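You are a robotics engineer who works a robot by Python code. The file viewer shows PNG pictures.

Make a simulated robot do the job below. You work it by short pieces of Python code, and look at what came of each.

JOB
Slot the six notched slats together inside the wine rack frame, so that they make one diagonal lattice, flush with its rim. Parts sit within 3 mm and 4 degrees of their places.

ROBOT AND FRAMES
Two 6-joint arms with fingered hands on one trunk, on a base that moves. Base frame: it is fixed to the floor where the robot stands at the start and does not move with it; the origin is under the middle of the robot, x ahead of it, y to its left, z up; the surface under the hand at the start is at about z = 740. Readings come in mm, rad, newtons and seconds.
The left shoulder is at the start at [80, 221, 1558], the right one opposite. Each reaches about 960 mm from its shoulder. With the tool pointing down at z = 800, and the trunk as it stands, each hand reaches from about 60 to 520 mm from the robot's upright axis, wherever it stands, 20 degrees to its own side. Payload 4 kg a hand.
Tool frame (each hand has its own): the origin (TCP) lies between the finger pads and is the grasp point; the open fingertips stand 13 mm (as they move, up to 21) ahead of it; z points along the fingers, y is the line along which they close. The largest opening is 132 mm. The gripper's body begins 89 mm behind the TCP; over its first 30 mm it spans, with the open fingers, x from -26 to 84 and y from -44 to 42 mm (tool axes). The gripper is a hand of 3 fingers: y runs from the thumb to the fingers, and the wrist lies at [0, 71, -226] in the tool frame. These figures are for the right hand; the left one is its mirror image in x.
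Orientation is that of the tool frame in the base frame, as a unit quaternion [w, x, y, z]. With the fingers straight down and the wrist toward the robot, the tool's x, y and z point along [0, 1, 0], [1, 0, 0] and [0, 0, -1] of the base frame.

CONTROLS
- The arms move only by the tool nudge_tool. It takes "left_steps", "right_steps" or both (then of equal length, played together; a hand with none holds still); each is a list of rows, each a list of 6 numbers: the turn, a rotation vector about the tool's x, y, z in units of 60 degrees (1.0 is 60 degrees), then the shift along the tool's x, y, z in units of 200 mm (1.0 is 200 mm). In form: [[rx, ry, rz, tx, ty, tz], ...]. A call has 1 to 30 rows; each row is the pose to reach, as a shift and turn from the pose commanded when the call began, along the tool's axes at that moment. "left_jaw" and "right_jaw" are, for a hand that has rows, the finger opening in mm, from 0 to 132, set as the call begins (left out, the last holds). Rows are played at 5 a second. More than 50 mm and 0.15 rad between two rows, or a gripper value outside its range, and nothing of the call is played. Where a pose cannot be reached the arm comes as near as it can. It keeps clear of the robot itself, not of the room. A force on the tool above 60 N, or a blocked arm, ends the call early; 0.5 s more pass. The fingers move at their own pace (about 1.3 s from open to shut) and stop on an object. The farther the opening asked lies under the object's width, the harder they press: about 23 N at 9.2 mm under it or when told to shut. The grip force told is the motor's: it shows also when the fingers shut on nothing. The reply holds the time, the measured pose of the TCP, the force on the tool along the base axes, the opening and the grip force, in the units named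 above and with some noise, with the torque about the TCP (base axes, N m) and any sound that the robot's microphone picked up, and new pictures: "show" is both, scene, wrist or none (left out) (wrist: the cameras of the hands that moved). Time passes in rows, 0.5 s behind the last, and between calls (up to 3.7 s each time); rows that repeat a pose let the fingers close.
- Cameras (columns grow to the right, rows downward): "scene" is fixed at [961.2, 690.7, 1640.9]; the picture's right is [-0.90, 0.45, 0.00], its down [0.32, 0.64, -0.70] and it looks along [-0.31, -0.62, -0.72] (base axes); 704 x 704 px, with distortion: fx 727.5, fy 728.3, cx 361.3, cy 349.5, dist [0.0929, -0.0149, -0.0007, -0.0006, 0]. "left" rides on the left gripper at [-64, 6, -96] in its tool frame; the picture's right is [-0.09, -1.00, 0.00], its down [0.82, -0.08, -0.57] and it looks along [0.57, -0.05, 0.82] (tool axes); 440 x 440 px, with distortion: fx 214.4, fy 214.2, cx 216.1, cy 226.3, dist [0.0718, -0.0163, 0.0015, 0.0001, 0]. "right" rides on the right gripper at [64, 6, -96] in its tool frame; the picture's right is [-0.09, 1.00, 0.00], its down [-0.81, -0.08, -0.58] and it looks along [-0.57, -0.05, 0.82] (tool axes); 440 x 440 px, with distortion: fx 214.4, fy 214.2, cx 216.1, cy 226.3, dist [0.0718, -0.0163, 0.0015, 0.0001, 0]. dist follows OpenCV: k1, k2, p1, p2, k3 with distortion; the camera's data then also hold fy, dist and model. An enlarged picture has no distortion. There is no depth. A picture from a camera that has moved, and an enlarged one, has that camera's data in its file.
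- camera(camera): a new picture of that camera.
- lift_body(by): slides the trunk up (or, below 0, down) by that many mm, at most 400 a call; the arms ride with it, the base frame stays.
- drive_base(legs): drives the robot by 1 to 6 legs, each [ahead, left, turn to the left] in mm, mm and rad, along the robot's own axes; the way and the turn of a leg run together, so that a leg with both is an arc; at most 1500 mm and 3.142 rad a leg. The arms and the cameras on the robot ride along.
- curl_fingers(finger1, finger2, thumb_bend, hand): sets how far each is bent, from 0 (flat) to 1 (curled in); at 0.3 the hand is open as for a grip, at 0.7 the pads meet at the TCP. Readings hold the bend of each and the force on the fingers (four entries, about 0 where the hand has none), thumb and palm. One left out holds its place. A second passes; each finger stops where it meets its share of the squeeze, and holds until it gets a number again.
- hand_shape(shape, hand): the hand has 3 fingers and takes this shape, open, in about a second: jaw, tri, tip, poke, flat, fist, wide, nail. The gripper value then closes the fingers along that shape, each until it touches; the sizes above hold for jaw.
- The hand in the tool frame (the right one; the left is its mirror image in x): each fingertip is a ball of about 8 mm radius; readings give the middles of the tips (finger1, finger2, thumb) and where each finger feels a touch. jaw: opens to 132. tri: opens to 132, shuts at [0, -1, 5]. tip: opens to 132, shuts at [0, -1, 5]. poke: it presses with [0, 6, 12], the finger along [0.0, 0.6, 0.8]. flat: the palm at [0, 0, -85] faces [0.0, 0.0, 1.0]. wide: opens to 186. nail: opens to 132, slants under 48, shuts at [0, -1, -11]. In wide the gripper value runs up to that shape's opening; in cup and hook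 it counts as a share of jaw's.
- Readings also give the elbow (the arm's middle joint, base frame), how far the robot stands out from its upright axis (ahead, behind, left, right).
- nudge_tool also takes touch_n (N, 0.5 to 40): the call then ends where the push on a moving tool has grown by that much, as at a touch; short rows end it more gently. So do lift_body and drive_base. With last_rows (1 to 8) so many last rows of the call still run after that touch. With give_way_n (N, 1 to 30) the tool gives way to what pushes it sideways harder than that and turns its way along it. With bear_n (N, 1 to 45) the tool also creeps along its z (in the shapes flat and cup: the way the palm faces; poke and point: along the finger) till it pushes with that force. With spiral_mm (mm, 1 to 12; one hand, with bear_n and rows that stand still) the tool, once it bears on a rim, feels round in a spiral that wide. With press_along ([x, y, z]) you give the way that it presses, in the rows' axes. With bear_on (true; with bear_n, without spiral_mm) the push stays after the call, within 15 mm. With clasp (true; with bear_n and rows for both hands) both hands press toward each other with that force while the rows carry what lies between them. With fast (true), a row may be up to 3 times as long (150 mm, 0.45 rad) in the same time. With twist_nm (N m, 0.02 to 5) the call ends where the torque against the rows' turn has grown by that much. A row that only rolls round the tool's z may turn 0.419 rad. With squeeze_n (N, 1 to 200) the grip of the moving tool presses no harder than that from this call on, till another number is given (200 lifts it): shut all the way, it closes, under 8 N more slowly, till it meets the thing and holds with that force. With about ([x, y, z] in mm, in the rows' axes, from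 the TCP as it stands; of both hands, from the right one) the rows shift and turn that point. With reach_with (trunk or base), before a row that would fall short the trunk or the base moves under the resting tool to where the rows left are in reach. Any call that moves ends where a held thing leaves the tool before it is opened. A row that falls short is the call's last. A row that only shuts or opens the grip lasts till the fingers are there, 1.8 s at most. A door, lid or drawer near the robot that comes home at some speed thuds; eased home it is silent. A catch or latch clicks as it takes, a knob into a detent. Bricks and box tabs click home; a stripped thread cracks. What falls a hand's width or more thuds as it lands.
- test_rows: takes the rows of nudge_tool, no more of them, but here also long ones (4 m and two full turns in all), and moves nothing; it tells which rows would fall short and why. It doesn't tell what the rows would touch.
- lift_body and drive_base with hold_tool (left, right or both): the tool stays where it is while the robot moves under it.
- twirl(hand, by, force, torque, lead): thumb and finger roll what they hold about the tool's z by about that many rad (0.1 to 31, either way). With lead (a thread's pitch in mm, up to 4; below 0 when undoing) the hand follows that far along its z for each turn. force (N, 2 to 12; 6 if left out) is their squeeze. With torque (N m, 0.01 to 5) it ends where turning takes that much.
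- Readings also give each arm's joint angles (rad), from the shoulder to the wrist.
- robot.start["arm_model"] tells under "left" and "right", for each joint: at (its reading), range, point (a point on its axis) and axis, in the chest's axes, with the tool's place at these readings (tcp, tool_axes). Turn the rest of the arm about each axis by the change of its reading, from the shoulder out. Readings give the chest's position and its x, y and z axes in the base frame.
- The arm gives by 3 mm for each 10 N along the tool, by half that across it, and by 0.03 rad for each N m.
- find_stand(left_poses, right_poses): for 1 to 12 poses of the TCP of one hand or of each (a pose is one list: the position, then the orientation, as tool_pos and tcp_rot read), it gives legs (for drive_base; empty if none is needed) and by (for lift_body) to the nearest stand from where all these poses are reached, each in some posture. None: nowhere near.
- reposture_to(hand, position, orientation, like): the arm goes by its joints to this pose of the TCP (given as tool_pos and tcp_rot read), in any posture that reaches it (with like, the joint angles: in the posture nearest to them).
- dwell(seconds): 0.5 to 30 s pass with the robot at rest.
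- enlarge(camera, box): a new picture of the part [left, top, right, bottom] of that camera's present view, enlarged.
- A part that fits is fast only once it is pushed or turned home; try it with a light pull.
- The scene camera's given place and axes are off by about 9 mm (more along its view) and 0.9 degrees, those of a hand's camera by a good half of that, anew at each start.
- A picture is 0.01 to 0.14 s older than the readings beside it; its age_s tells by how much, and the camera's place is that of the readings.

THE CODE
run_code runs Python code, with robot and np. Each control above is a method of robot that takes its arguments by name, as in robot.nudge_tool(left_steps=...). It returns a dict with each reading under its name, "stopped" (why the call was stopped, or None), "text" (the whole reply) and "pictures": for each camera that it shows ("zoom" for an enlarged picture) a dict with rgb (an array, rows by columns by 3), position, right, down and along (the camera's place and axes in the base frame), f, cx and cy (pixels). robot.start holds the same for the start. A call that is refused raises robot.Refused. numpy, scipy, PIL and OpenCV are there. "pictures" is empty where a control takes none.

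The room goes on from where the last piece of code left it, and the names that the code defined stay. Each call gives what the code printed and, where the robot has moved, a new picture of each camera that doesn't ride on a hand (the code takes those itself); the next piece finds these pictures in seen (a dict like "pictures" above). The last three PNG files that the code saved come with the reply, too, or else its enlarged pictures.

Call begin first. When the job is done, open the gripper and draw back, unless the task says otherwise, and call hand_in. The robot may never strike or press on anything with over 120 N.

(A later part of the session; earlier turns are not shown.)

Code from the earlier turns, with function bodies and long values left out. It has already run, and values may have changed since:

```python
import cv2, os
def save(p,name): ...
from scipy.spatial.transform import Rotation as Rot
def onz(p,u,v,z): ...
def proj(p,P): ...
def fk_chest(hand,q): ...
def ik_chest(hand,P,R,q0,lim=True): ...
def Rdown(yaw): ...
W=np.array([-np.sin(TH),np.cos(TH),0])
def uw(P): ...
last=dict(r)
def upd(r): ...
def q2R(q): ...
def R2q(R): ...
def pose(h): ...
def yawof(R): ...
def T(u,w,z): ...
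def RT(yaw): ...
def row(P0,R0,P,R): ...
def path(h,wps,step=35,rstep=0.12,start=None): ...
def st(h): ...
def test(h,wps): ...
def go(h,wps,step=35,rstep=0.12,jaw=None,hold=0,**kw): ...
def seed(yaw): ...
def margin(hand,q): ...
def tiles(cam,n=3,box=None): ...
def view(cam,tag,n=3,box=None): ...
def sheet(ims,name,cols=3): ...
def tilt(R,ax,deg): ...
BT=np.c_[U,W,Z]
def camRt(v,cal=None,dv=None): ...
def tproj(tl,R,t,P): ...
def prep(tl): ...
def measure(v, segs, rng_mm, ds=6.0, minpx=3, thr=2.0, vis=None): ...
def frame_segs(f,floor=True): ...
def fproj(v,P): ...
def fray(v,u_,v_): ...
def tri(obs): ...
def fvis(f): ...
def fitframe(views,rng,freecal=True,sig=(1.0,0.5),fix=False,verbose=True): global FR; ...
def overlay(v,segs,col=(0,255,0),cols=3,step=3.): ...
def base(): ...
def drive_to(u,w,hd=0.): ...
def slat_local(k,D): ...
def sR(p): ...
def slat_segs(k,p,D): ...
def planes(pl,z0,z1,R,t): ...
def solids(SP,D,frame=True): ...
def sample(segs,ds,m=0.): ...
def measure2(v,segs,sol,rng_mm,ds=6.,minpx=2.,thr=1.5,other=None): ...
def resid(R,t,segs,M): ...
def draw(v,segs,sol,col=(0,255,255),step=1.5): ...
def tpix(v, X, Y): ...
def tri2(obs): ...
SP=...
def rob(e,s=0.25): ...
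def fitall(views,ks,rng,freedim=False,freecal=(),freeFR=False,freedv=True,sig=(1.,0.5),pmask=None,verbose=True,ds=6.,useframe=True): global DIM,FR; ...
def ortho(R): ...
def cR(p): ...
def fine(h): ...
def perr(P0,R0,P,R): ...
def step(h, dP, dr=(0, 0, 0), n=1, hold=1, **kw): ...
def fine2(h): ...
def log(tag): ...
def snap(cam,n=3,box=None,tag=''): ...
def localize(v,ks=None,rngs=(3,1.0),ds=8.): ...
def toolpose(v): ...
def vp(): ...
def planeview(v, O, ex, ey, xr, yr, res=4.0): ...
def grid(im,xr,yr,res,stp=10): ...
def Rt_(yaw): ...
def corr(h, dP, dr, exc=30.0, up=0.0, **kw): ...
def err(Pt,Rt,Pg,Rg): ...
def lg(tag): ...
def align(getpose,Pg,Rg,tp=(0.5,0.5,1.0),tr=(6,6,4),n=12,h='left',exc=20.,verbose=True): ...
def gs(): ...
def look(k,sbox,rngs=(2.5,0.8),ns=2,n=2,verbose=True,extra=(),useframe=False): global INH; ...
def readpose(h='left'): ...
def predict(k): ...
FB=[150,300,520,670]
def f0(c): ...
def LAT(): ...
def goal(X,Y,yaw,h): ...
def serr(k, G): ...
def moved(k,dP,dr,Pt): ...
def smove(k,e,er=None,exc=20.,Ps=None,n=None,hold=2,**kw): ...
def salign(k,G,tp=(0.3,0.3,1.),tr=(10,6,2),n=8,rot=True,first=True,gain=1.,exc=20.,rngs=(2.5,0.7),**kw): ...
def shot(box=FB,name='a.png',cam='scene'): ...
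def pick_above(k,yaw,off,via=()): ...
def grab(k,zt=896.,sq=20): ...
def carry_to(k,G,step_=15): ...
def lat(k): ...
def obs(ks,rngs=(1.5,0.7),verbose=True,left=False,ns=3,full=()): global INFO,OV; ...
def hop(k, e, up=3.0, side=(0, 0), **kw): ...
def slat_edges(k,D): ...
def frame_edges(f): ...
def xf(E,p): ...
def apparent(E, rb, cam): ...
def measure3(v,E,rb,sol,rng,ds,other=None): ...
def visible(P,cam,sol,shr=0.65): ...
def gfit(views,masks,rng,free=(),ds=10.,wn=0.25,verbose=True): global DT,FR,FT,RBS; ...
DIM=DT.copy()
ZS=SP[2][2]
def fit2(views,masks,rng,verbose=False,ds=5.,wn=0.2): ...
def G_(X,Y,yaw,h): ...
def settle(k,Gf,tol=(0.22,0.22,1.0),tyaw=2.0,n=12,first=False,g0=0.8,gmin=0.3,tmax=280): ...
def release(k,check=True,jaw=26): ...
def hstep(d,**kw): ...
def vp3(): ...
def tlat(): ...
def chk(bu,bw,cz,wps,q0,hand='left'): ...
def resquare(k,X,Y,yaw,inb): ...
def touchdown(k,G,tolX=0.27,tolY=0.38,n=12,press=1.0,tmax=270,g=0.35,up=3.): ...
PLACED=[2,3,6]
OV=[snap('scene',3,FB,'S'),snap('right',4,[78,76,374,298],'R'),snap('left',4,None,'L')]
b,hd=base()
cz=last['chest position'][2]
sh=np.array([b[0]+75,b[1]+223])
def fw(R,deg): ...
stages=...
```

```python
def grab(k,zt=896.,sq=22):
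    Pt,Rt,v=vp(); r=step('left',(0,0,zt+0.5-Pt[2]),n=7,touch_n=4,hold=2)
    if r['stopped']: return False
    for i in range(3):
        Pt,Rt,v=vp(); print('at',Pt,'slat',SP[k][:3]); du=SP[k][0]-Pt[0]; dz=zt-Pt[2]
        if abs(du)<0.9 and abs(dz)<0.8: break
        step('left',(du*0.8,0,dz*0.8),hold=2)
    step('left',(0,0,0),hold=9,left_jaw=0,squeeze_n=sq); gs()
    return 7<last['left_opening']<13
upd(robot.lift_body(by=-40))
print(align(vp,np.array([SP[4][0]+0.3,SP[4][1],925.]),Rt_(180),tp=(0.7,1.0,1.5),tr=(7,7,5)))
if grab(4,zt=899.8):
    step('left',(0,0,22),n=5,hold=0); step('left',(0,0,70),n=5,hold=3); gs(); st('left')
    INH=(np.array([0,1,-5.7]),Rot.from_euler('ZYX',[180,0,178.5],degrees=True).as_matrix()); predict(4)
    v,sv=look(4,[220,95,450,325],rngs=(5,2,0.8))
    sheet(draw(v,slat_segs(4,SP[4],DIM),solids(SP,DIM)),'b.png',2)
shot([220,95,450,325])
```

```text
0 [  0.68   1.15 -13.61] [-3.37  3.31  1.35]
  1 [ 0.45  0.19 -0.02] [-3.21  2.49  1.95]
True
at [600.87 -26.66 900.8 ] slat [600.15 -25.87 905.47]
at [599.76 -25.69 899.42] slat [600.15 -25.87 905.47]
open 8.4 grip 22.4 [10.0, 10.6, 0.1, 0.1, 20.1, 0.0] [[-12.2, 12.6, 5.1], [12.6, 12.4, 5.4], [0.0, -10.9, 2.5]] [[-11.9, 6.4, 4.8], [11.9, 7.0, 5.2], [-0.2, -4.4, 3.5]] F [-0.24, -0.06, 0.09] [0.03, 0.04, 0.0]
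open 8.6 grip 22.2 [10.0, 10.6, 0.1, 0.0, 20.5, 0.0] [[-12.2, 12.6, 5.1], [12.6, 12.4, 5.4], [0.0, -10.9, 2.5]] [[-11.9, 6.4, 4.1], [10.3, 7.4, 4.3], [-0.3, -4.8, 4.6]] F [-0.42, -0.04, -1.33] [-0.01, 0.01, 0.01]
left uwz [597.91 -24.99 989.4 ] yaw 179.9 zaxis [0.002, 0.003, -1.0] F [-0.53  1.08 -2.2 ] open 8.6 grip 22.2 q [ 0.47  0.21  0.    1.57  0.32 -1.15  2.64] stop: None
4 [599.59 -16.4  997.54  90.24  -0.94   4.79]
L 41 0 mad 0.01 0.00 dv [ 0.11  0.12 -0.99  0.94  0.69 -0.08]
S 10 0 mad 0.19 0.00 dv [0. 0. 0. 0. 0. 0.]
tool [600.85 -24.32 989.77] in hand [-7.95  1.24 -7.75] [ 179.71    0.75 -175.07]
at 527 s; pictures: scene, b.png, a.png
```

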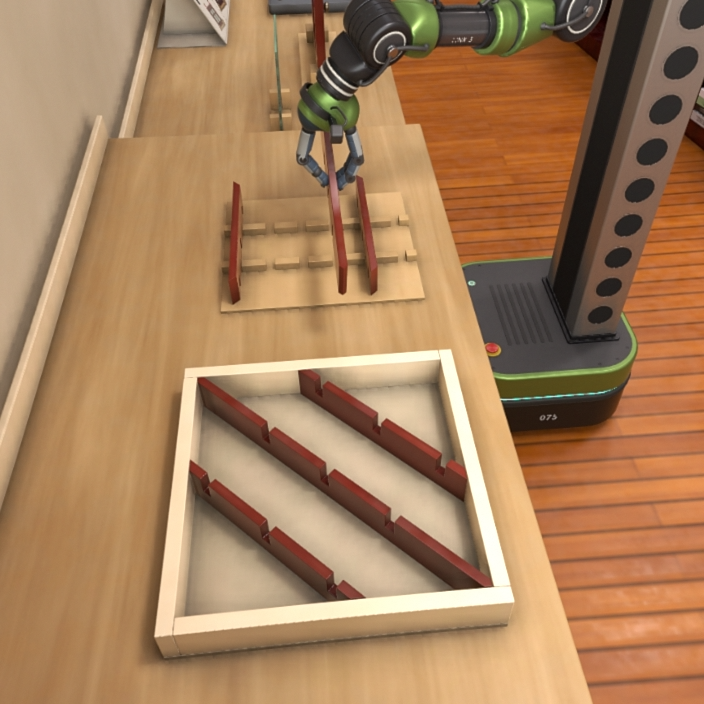

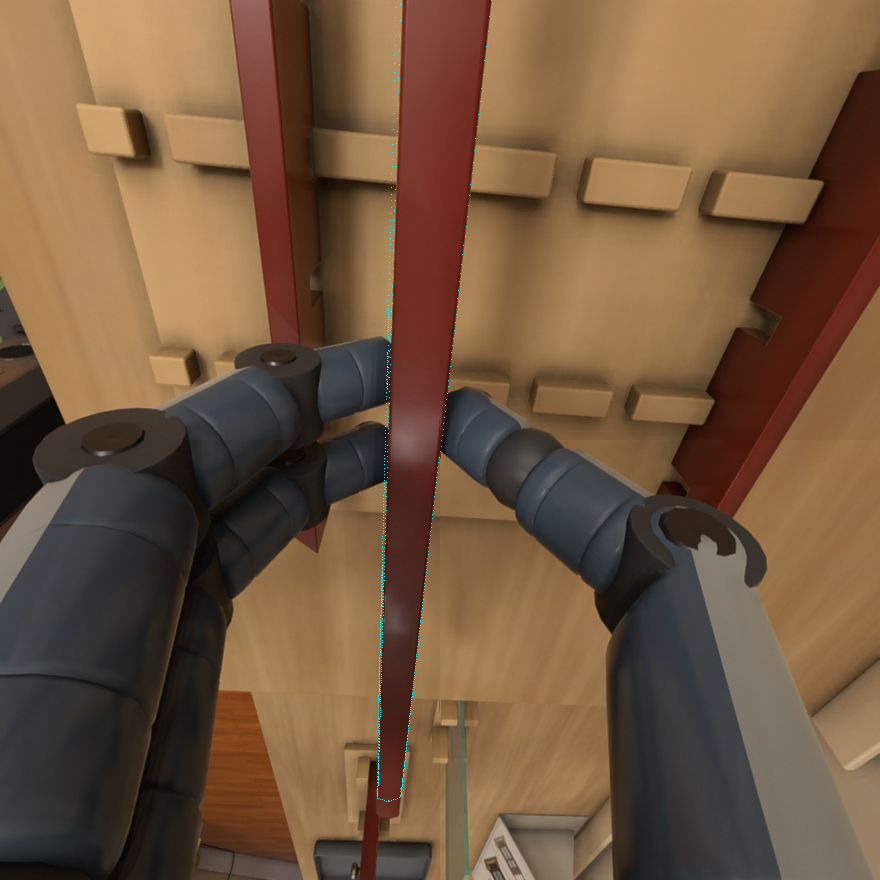

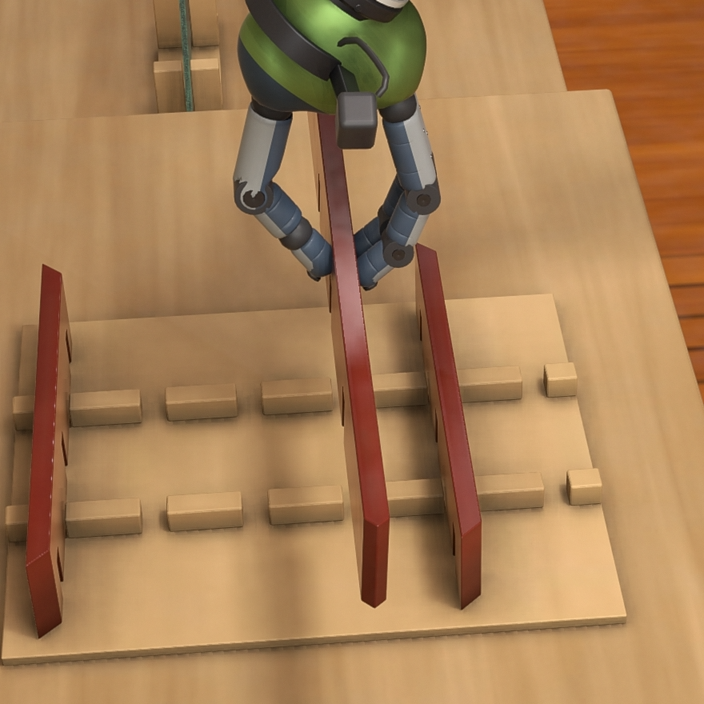

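```python
INH=(np.array([0,1,-5.7]),Rot.from_euler('ZYX',[180,0,178.5],degrees=True).as_matrix())
go('left',[(T(610,-100,1015),RT(170)),(T(640,-200,1015),RT(135))],step=15,rstep=0.05,hold=1); st('left')
drive_to(42,245); st('left'); st('right')
predict(4); print(SP[4])
carry_to(4,G_(0,0,-90,80),step_=12)
OV=[snap('scene',3,FB,'S'),snap('right',4,[78,76,374,372],'R')]
localize(OV[1],ks=[2,3,6],rngs=(4,2))
sheet([cv2.resize(i,(440,440),interpolation=cv2.INTER_AREA) for i in draw(OV[0],slat_segs(4,SP[4],DIM),solids(SP,DIM),step=0.3)],'a.png',3)
sheet(draw(OV[1],slat_segs(4,SP[4],DIM),solids(SP,DIM),step=0.7),'b.png',4)
```

```text
left uwz [ 643.73 -200.2  1017.6 ] yaw 135.3 zaxis [-0.006, -0.006, -1.0] F [-0.36 -0.46 -1.6 ] open 8.6 grip 21.4 q [ 0.17  0.28  0.    1.55  0.56 -1.41  2.23] stop: None
base (array([ 43.06, 253.76]), np.float64(-0.003117533951204954)) None
left uwz [ 649.36  510.14 1017.6 ] yaw 135.3 zaxis [-0.006, -0.002, -1.0] F [-0.12  1.13 -1.1 ] open 8.8 grip 22.2 q [ 0.17  0.28  0.    1.56  0.56 -1.41  2.23] stop: None
right uwz [ 573.7   231.79 1068.6 ] yaw 160.1 zaxis [0.115, 0.318, -0.941] F [-0.05  0.95  0.5 ] open 186.2 grip 0.0 q [-0.39  0.06  0.    1.96 -0.25 -1.29 -2.3 ] stop: None
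[ 648.68  510.85 1023.3    45.35    0.31   -1.28]
left uwz [640.26 471.73 981.  ] yaw 134.9 zaxis [-0.015, 0.016, -1.0] F [-0.19 -0.07 -2.1 ] open 8.8 grip 22.3 q [ 0.09  0.24  0.    1.51  0.52 -1.31  2.24] stop: None
at 537 s; pictures: scene, a.png, b.png
```

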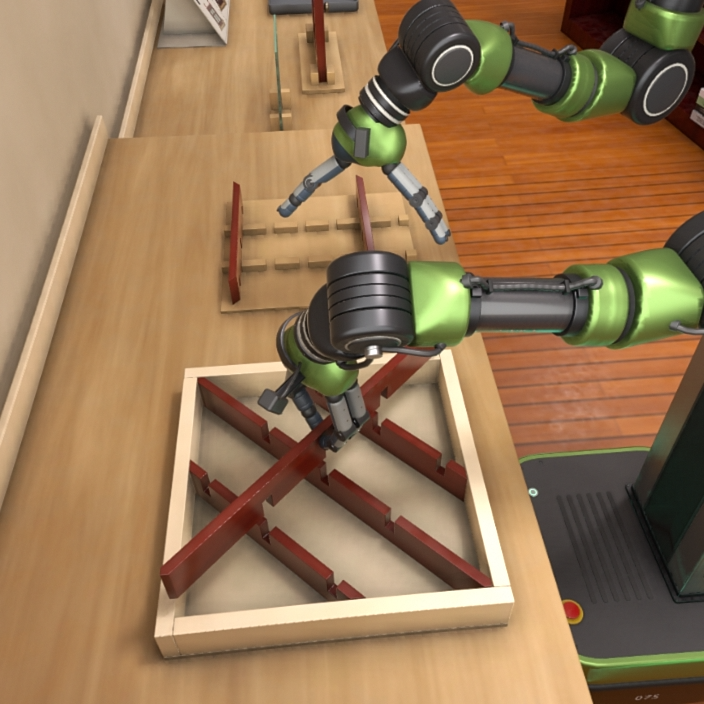

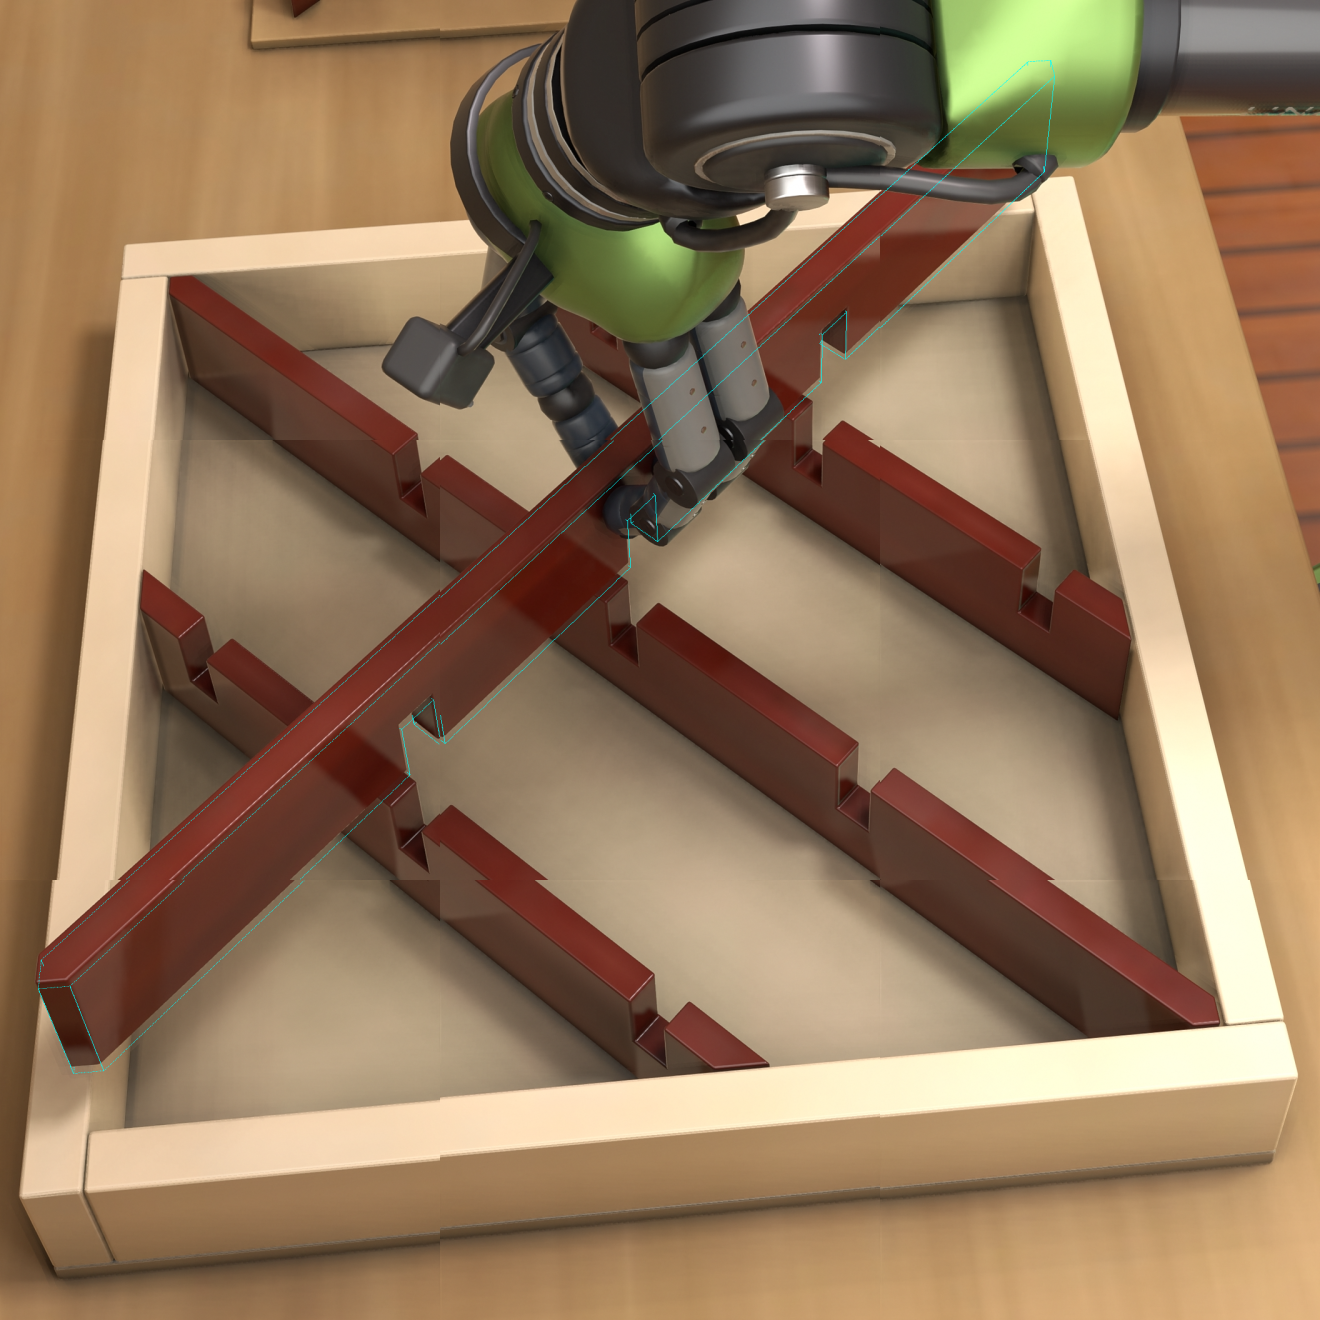

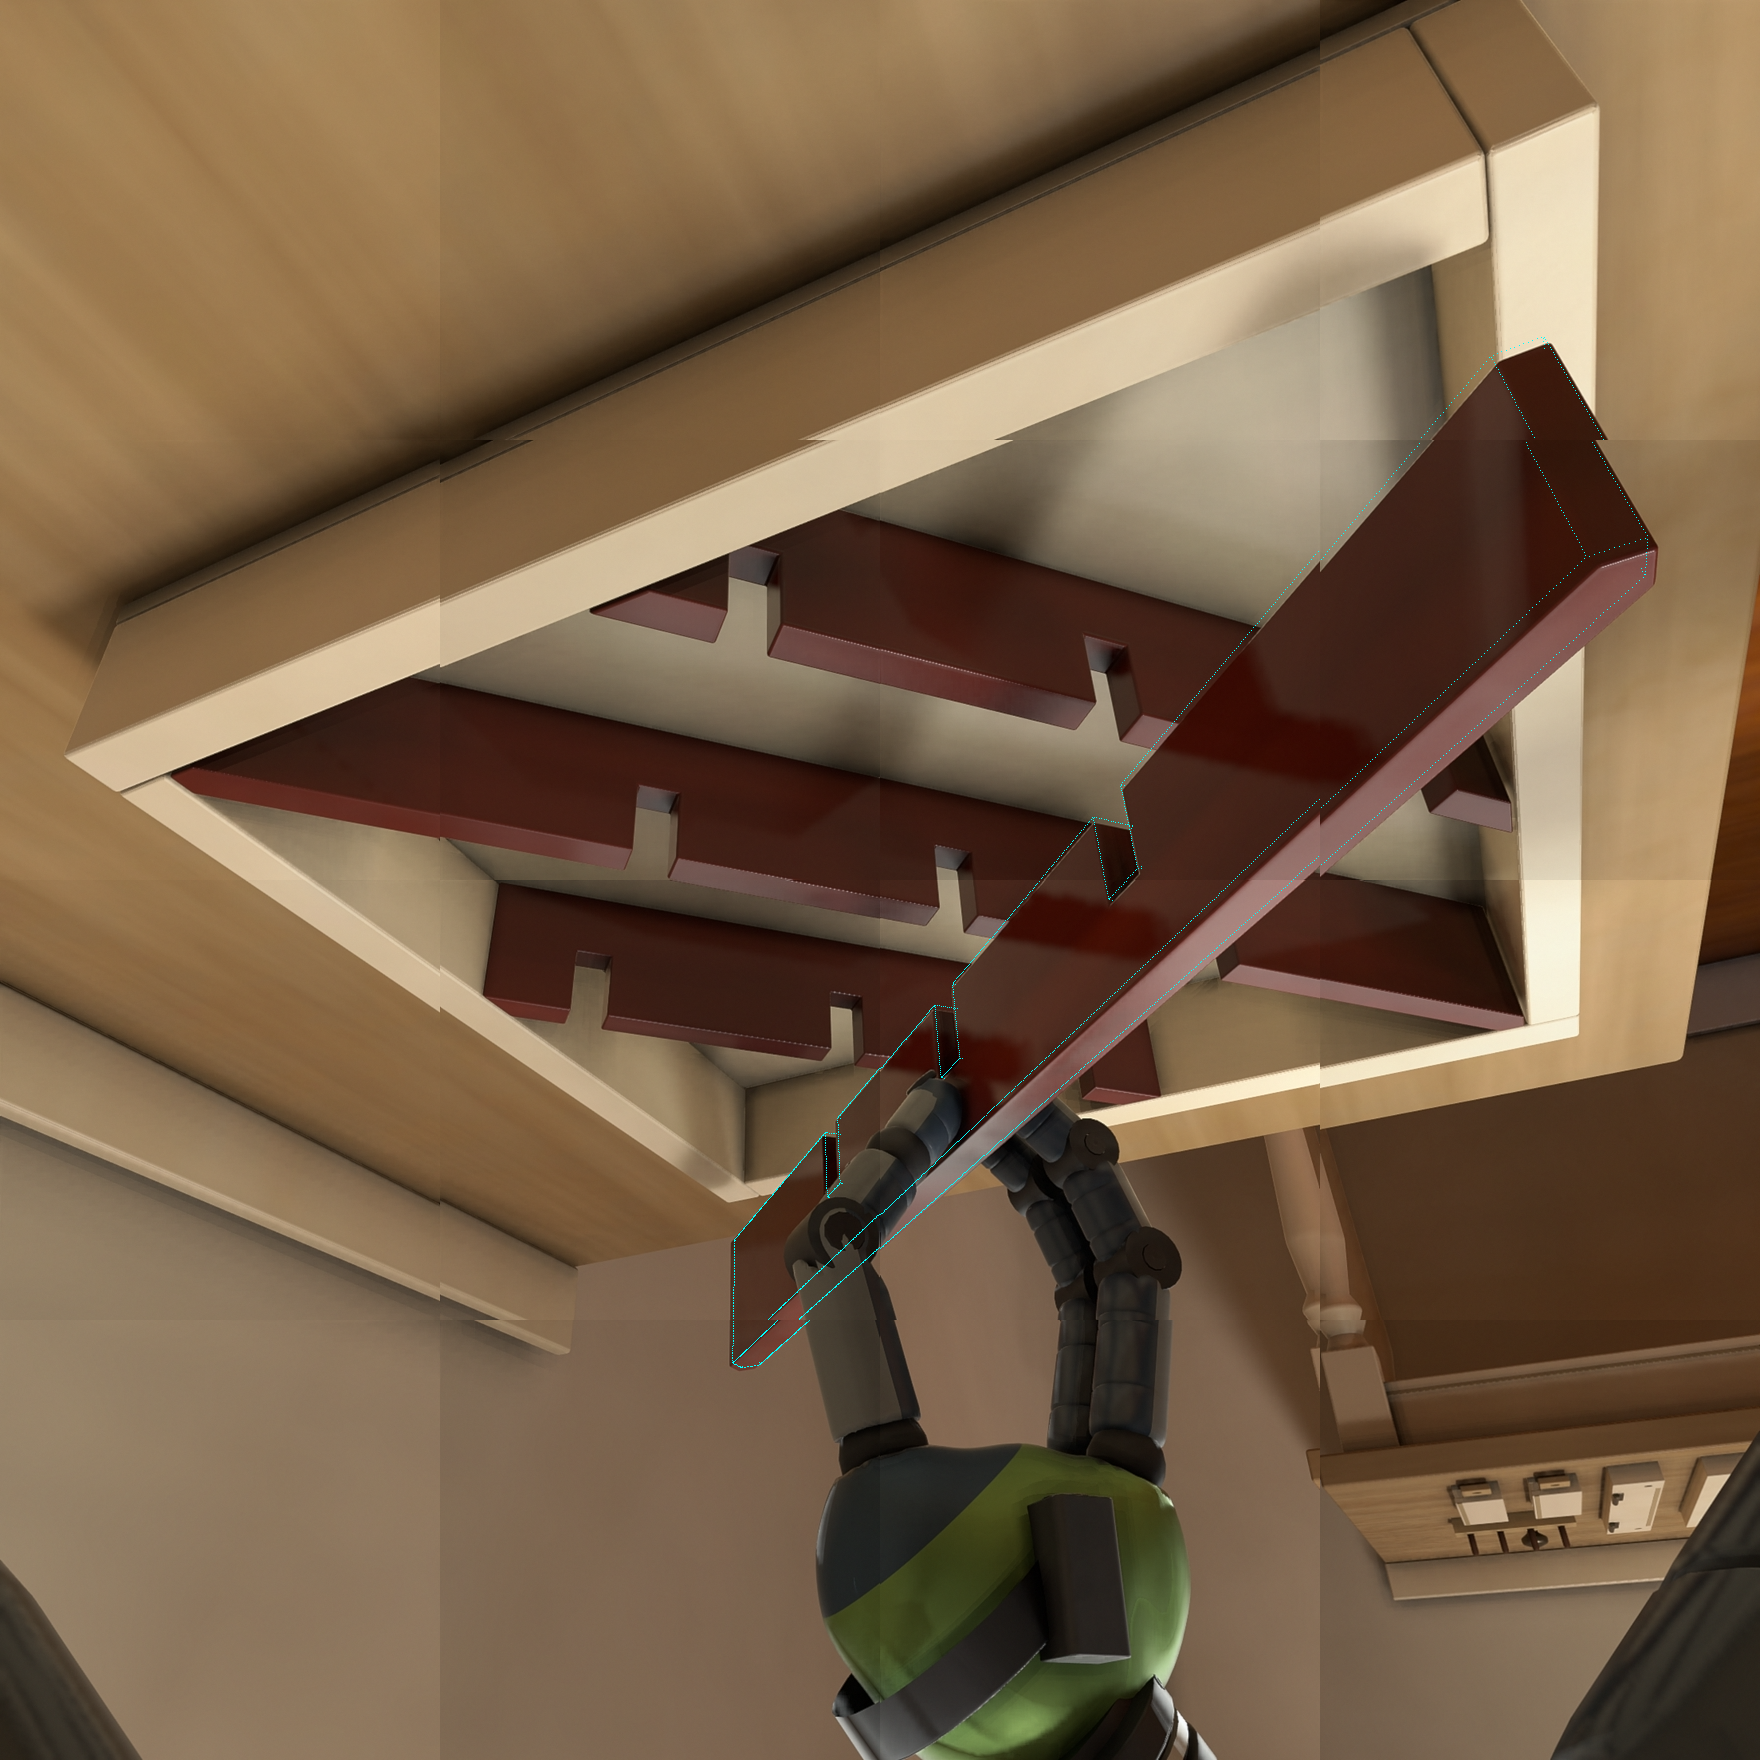

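```python
def obs(ks,rngs=(1.5,0.7),verbose=True,left=False,ns=3,full=()):
    global OV,INFO
    hi=max([SP[k][2] for k in ks]+[0])>940
    OV=[snap('scene',ns,FB,'S'),snap('right',4,[78,70,374,366] if hi else [78,72,374,294],'R')]+([snap('left',2,None,'L')] if left else [])
    for v in OV[1:]: localize(v,ks=[j for j in SP if j not in ks] or [1],rngs=(4,2))
    masks={j:([1]*6 if j in full else [1,1,0,1,0,0]) for j in PLACED}; masks.update({k:[1]*6 for k in ks})
    for rg in rngs: INFO=fit2(OV,masks,rg,verbose=verbose and rg==rngs[-1])
    if verbose:
        for j in masks: print('  slat',j,lat(j),SP[j][4:])
obs([4],rngs=(4,2,0.7),left=True)
e,er,Ps=serr(4,G_(-0.05,-0.1,-90,60)); print(e,er); smove(4,e,er,Ps=Ps)
ok=salign(4,G_(-0.05,-0.1,-90,55),tp=(0.8,0.8,1.5),tr=(8,4,1.3),n=7,rngs=(3,1.5,0.7)); print(ok,INFO); shot()
```

```text
S 2:208/0.03 3:129/0.03 6:119/0.06 4:163/0.03 0:234/0.03 | R 2:161/0.05 3:121/0.11 6:105/0.04 4:173/0.08 0:195/0.03 | L 2:158/0.04 3:27/0.40 6:31/0.09 4:83/0.06 0:44/0.03
  slat 2 [-0.15 -0.26  0.   -0.2 ] [0. 0.]
  slat 3 [  -0.05 -100.25    0.      1.46] [0. 0.]
  slat 6 [ 0.07 99.76  0.   -2.16] [0. 0.]
  slat 4 [-1.39  1.86 81.06 -3.95] [ 0.05 -0.66]
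[  1.34  -1.96 -21.06] [ -0.98 -11.46   3.95]
  0 e [-0.04  1.   -5.23] er [-3.52  3.84 -3.22] F [0.03, -0.11, -1.28] t 538.2
  1 e [-0.49 -0.87 -0.93] er [3.67 2.74 2.12] F [-0.05, -0.3, -1.38] t 539.5
  2 e [0.14 0.1  0.78] er [-5.38 -1.05 -4.74] F [-0.06, -0.03, -1.79] t 540.8
  3 e [-0.24  1.15 -0.79] er [ 4.84 -0.7   5.23] F [-0.01, -0.08, -1.81] t 542.1
  4 e [-0.46 -0.26  0.17] er [ 3.34  0.82 -0.28] F [-0.27, -0.02, -1.74] t 543.4
True ['S 2:194/0.03 3:132/0.02 6:101/0.06 4:157/0.05 0:224/0.03', 'R 2:182/0.05 3:122/0.11 6:114/0.06 4:163/0.10 0:218/0.03']
at 543 s; pictures: scene, a.png
```

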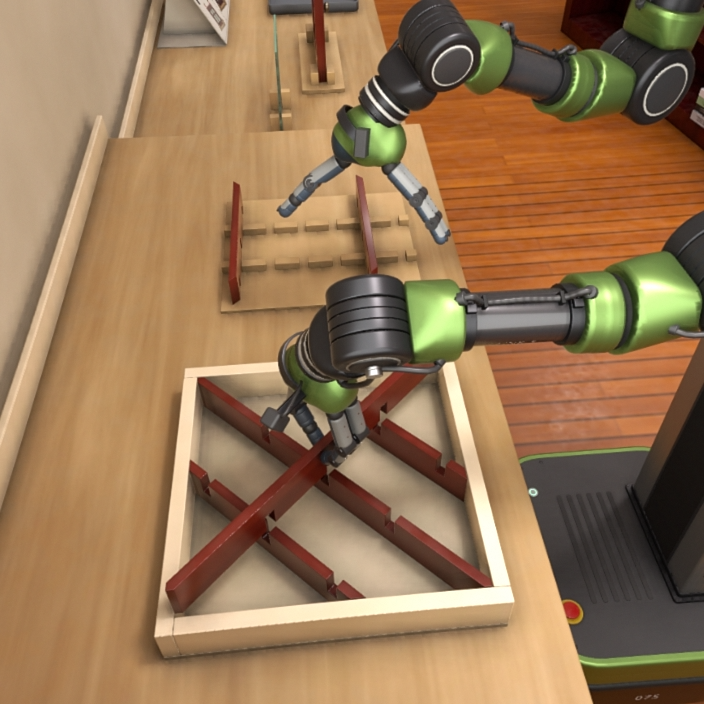

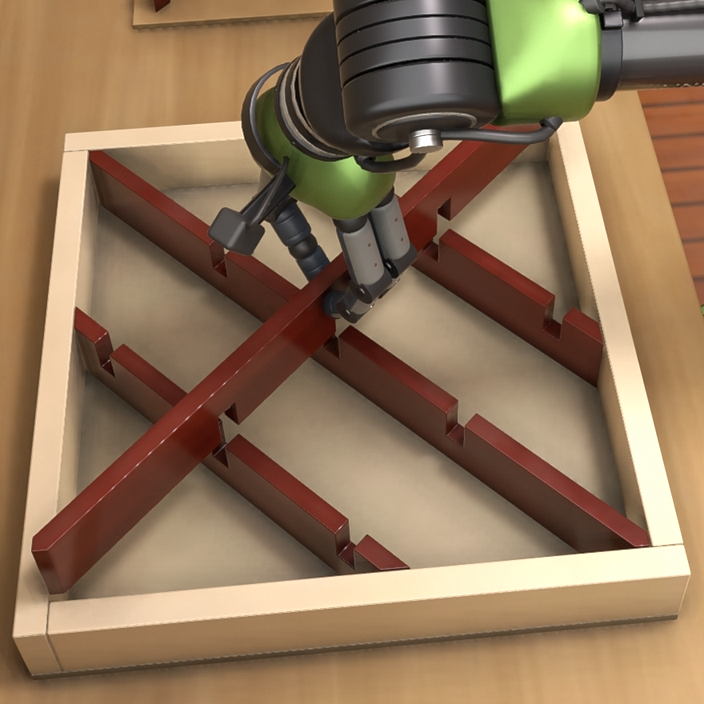

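```python
G4=lambda h: G_(-0.05,-0.15,-90,h)
smove(4,(-0.3,-0.15,-3.3))
ok=settle(4,lambda:G4(51.5),tol=(0.3,0.3,1.0),tyaw=1.6,first=True,n=8,tmax=200); print(ok)
if ok:
    r=smove(4,(0,0,-6),n=4,touch_n=1.5); gs()
    obs([4],rngs=(3,1.5,0.7)); print(serr(4,G4(45))[:2])
shot()
```

```text
0 e [-0.13 -0.72  0.13] er [ 2.96  1.08 -0.23]
  1 e [0.31 0.4  0.17] er [3.04 0.89 0.03]
  2 e [ 0.32  0.43 -0.19] er [ 3.35  2.31 -0.33]
  3 e [-1.33 -0.42  0.36] er [ 9.95 48.86 -1.8 ]
  4 e [ 0.4  -0.26  0.3 ] er [-0.17 46.23 -2.99]
  5 e [ 0.65 -0.22  0.42] er [ 0.29 46.29 -2.77]
  6 e [-0.39 -0.48 -0.14] er [ 0.32 46.34 -2.87]
  7 e [-0.14 -0.77  0.28] er [ 0.26 46.15 -2.81]
  8 e [-0.15 -0.86  0.36] er [ 0.16 46.15 -2.81]
False
at 550 s; pictures: scene, a.png
```

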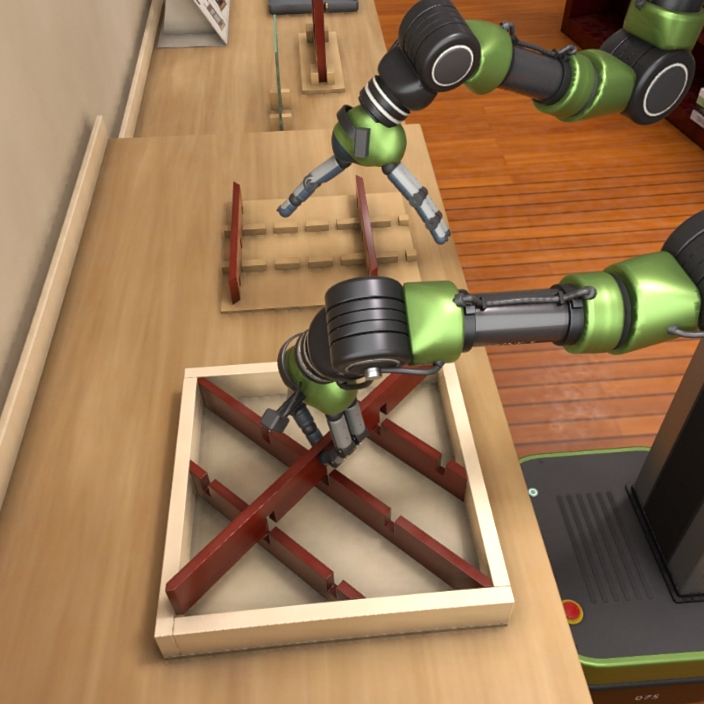

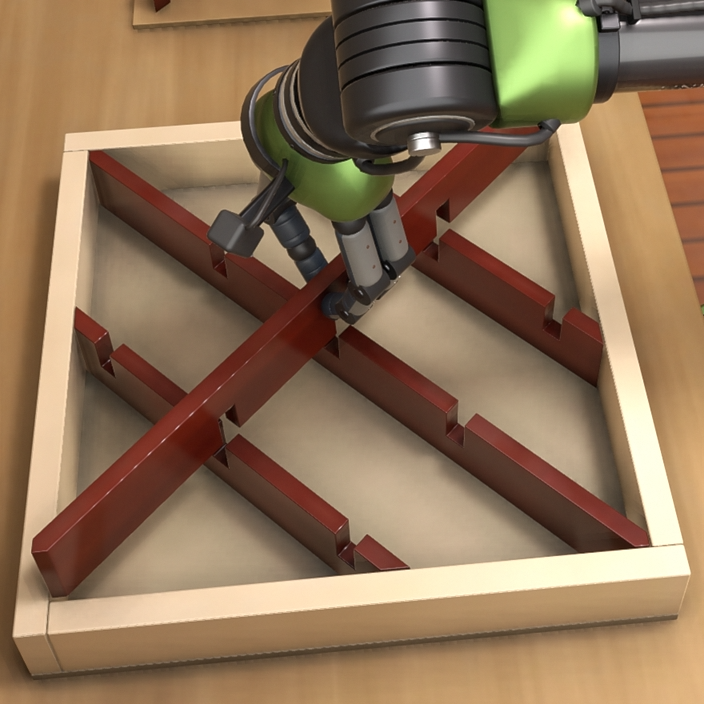

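```python
gs(); st('left')
obs([4],rngs=(3,1.5,0.7),left=True)
sheet([cv2.resize(i,(440,440),interpolation=cv2.INTER_AREA) for i in draw(OV[0],slat_segs(4,SP[4],DIM),solids(SP,DIM),step=0.3)],'a.png',3)
sheet(draw(OV[2],slat_segs(4,SP[4],DIM),solids(SP,DIM),step=0.7),'b.png',2)
```

```text
open 7.9 grip 22.5 [9.9, 9.9, 0.0, 0.0, 19.9, 0.0] [[-11.5, 11.4, 3.9], [12.2, 10.9, 4.8], [-0.1, -11.8, 3.4]] [[-12.5, 5.8, 4.0], [11.3, 6.2, 4.5], [0.1, -6.1, 4.0]] F [-0.2, -0.11, -1.6] [0.0, 0.03, 0.05]
left uwz [640.9 472.3 951.6] yaw 135.3 zaxis [-0.019, 0.026, -0.999] F [-0.12  0.6  -1.6 ] open 7.9 grip 22.5 q [ 0.08  0.25  0.    1.42  0.52 -1.24  2.21] stop: None
S 2:191/0.03 3:132/0.02 6:104/0.07 4:160/0.05 0:222/0.03 | R 2:182/0.05 3:116/0.10 6:114/0.06 4:166/0.07 0:223/0.02 | L 2:133/0.02 3:11/0.33 6:40/0.10 4:65/0.03 0:40/0.03
  slat 2 [-0.13 -0.25  0.   -0.29] [0. 0.]
  slat 3 [  -0.04 -100.25    0.      1.5 ] [0. 0.]
  slat 6 [ 0.08 99.77  0.   -2.42] [0. 0.]
  slat 4 [ 0.1   0.71 51.15  2.81] [-0.01  2.66]
at 550 s; pictures: a.png, b.png
```

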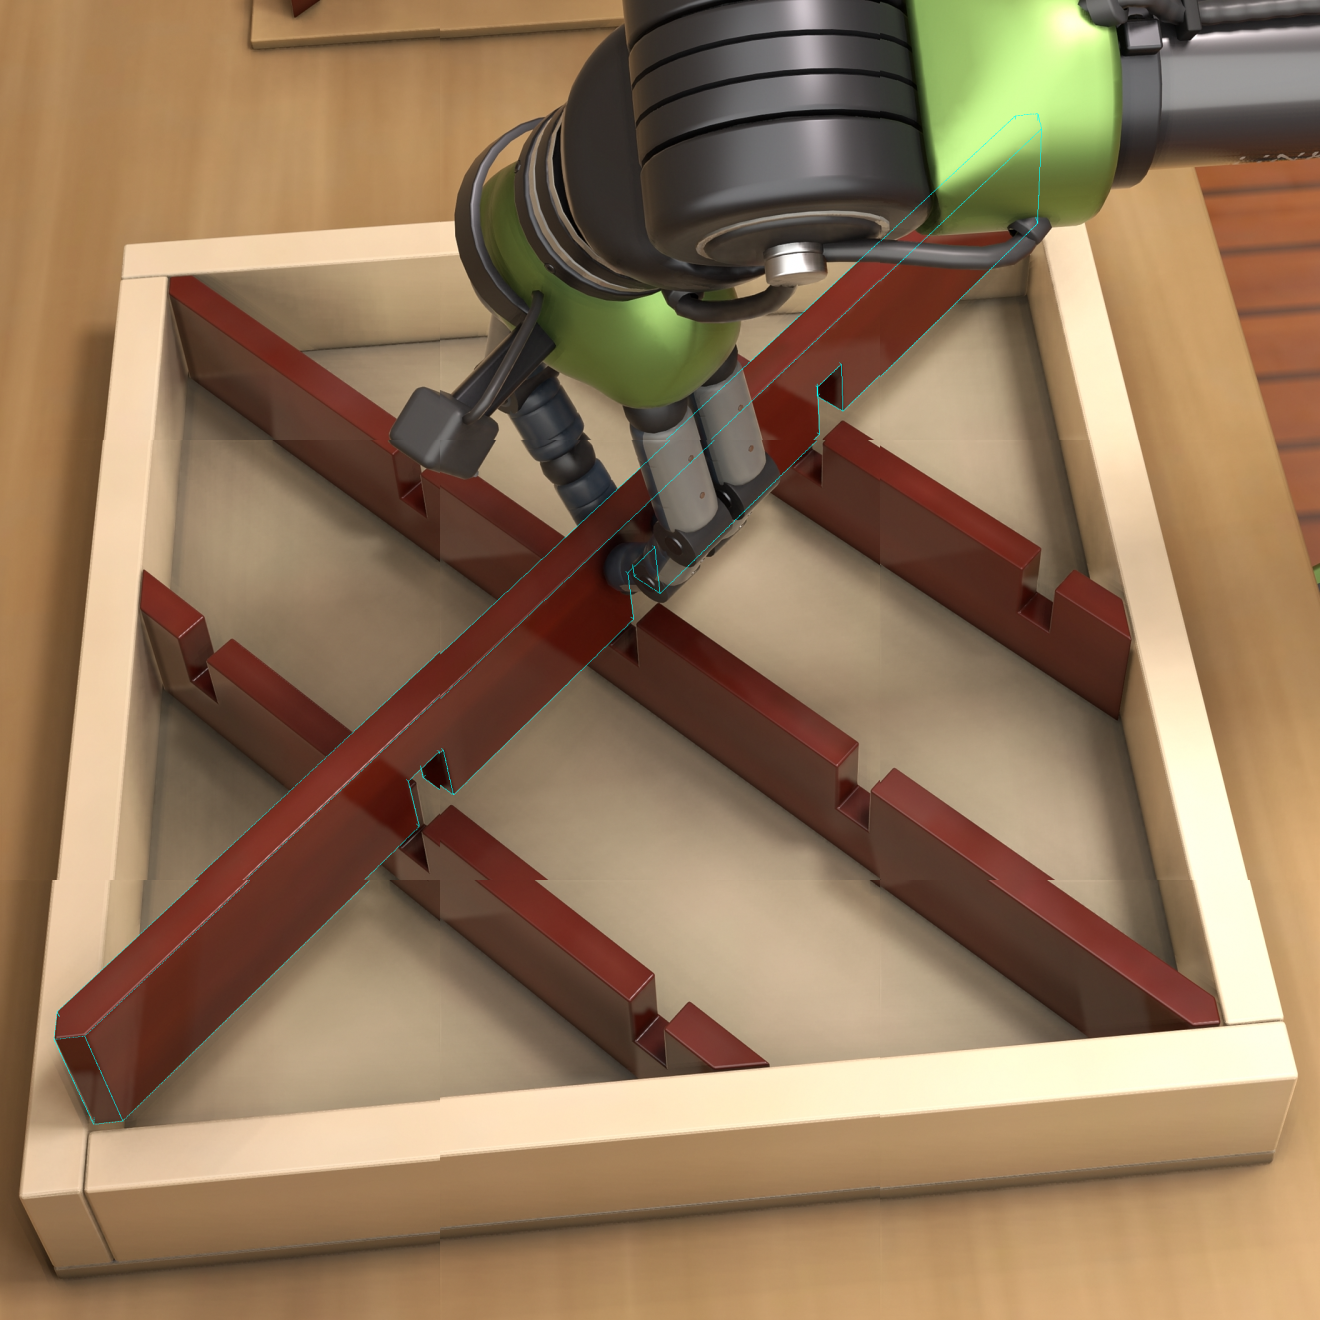

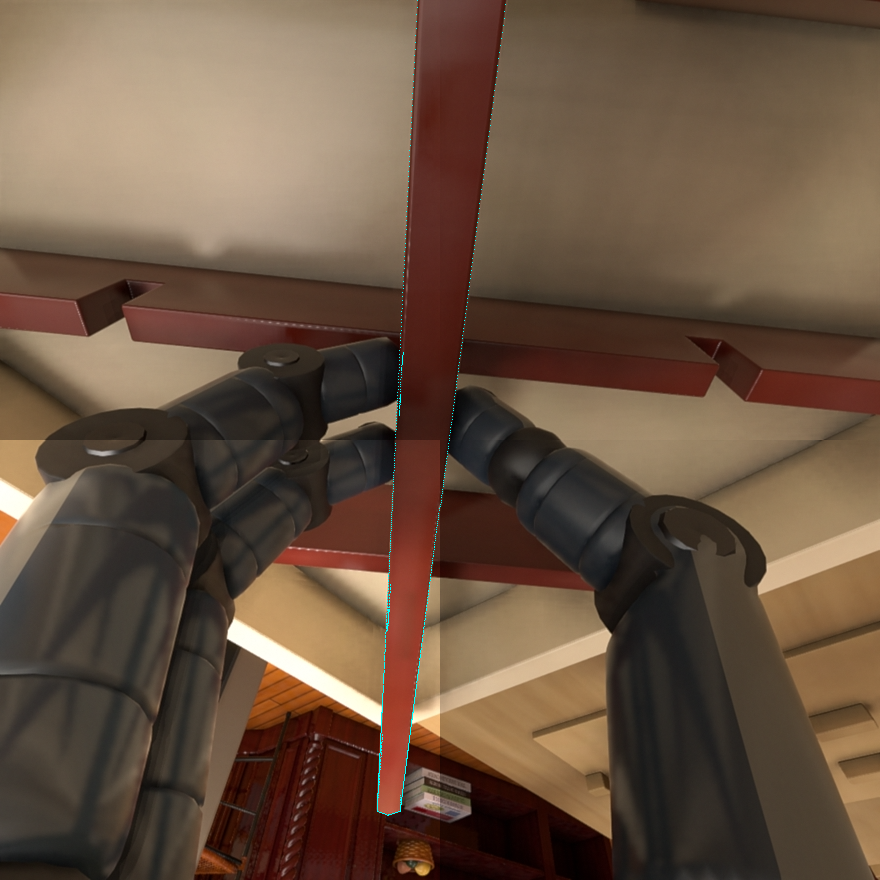

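```python
smove(4,(0,0,5)); upd(robot.dwell(seconds=6))
ok=salign(4,G4(56),tp=(0.7,0.7,1.5),tr=(8,4,1.3),n=10,rngs=(3,1.5,0.7)); print(ok,INFO); gs(); shot()
```

```text
0 e [-0.34 -0.2  -0.18] er [ 5.88 41.71 -3.3 ] F [0.07, 0.03, -1.58] t 556.8
  1 e [0.11 0.12 0.37] er [ -7.47 -12.55  -6.59] F [-0.26, 0.03, -1.69] t 558.1
  2 e [ 1.12  0.15 -0.77] er [-2.31 -4.24  2.58] F [0.06, 0.1, -1.22] t 559.4
  3 e [-0.07 -0.04  0.24] er [ 1.29  1.72 -2.03] F [-0.06, -0.22, -1.61] t 560.9
  4 e [ 0.07 -0.18  1.22] er [-1.77  2.45 -1.06] F [-0.27, -0.53, -1.78] t 562.2
True ['S 2:195/0.03 3:132/0.02 6:109/0.07 4:149/0.03 0:225/0.03', 'R 2:182/0.05 3:115/0.11 6:115/0.06 4:173/0.08 0:218/0.03']
open 8.0 grip 21.7 [10.1, 10.8, 0.0, 0.1, 20.8, 0.0] [[-12.7, 11.0, 4.6], [12.2, 11.0, 4.7], [-0.1, -11.8, 3.4]] [[-12.5, 6.3, 4.1], [11.8, 5.5, 4.5], [-0.5, -5.1, 4.5]] F [-0.27, -0.53, -1.78] [0.03, 0.0, -0.04]
at 562 s; pictures: scene, a.png
```

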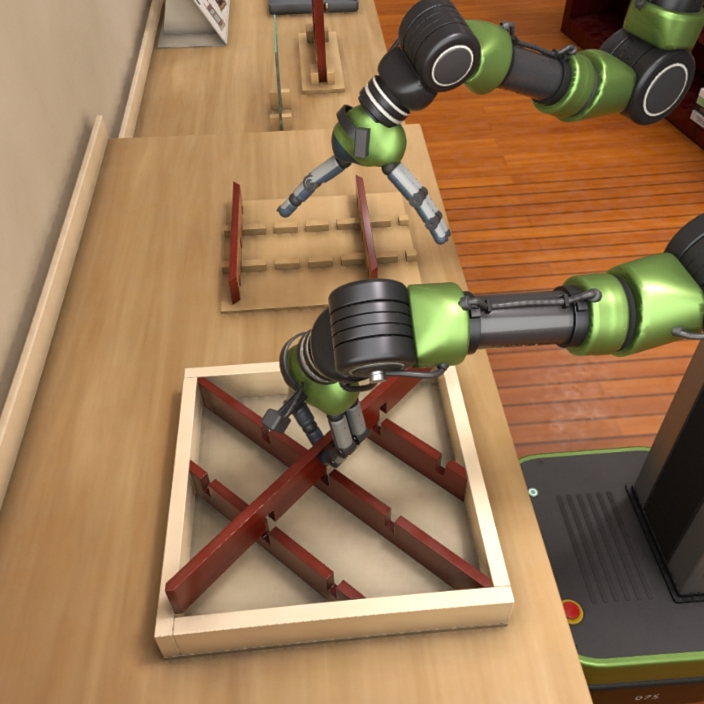

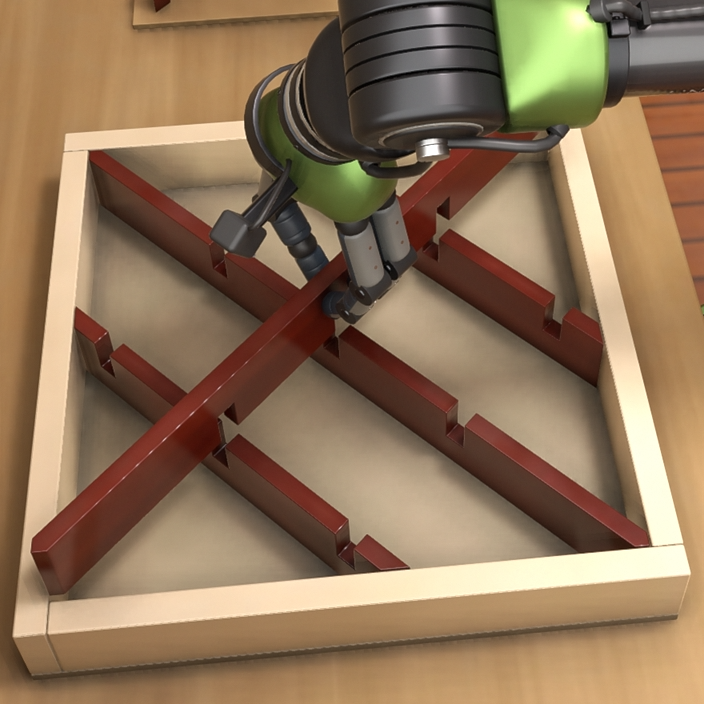

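```python
r=smove(4,(0,-0.05,-9),n=5,touch_n=1.5); gs()
obs([4],rngs=(4,2,0.7)); print(serr(4,G4(45))[:2]); shot()
```

```text
open 8.0 grip 22.6 [10.0, 10.7, 0.0, 0.1, 20.8, 0.0] [[-12.7, 11.0, 4.6], [12.2, 11.0, 4.7], [-0.1, -11.8, 3.4]] [[-11.7, 6.3, 3.9], [11.6, 6.2, 4.8], [0.2, -5.6, 3.8]] F [0.34, 0.08, -1.51] [0.03, -0.01, 0.0]
S 2:190/0.03 3:133/0.03 6:111/0.07 4:142/0.05 0:221/0.03 | R 2:181/0.04 3:113/0.10 6:112/0.06 4:172/0.09 0:219/0.03
  slat 2 [-0.15 -0.25  0.   -0.33] [0. 0.]
  slat 3 [  -0.04 -100.25    0.      1.51] [0. 0.]
  slat 6 [ 0.08 99.78  0.   -2.43] [0. 0.]
  slat 4 [ 0.01  0.06 47.39  1.21] [0.12 0.2 ]
(array([-0.06, -0.21, -2.39]), array([-2.01,  3.48, -1.21]))
at 564 s; pictures: scene, a.png
```

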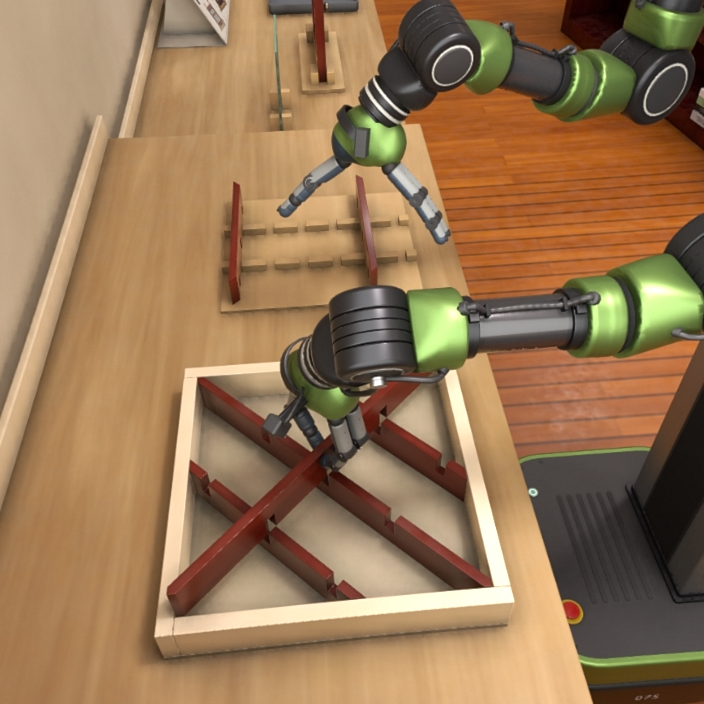

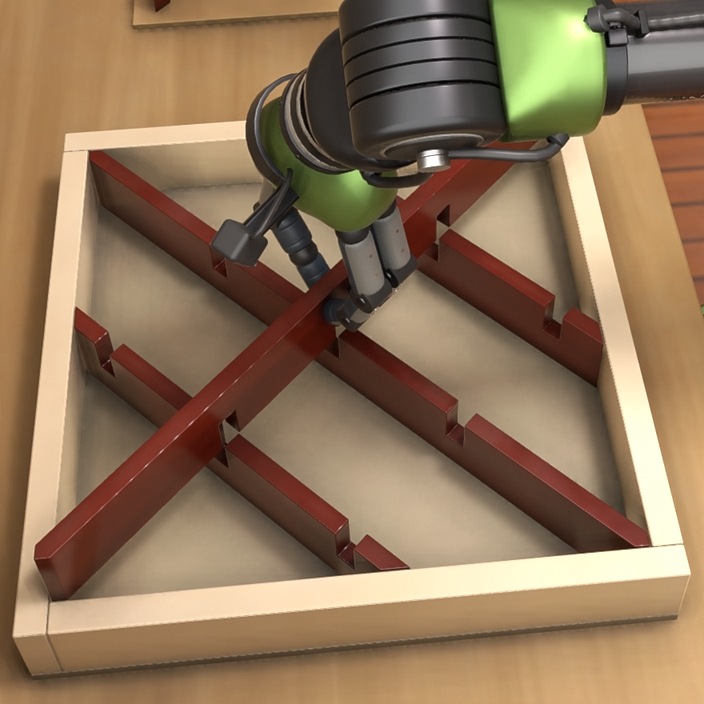

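```python
r=smove(4,(-0.03,-0.15,-20),n=10,touch_n=2); gs()
obs([4],rngs=(4,2,0.7)); print(serr(4,G4(27))[:2]); shot()
```

```text
open 8.0 grip 22.6 [10.0, 10.8, 0.0, 0.0, 20.7, 0.0] [[-12.7, 11.0, 4.6], [12.2, 11.0, 4.7], [-0.1, -11.8, 3.4]] [[-11.7, 6.7, 4.5], [10.4, 6.9, 5.5], [-0.5, -6.4, 4.7]] F [-0.21, 0.07, -1.52] [0.01, 0.02, 0.0]
S 2:176/0.02 3:119/0.03 6:100/0.08 4:114/0.05 0:223/0.03 | R 2:165/0.05 3:109/0.10 6:118/0.06 4:139/0.05 0:220/0.03
  slat 2 [-0.13 -0.24  0.   -0.31] [0. 0.]
  slat 3 [  -0.04 -100.24    0.      1.51] [0. 0.]
  slat 6 [ 0.11 99.77  0.   -2.52] [0. 0.]
  slat 4 [ 0.61  0.25 28.34  1.43] [0.11 0.12]
(array([-0.66, -0.4 , -1.34]), array([-1.94,  2.14, -1.42]))
at 566 s; pictures: scene, a.png
```

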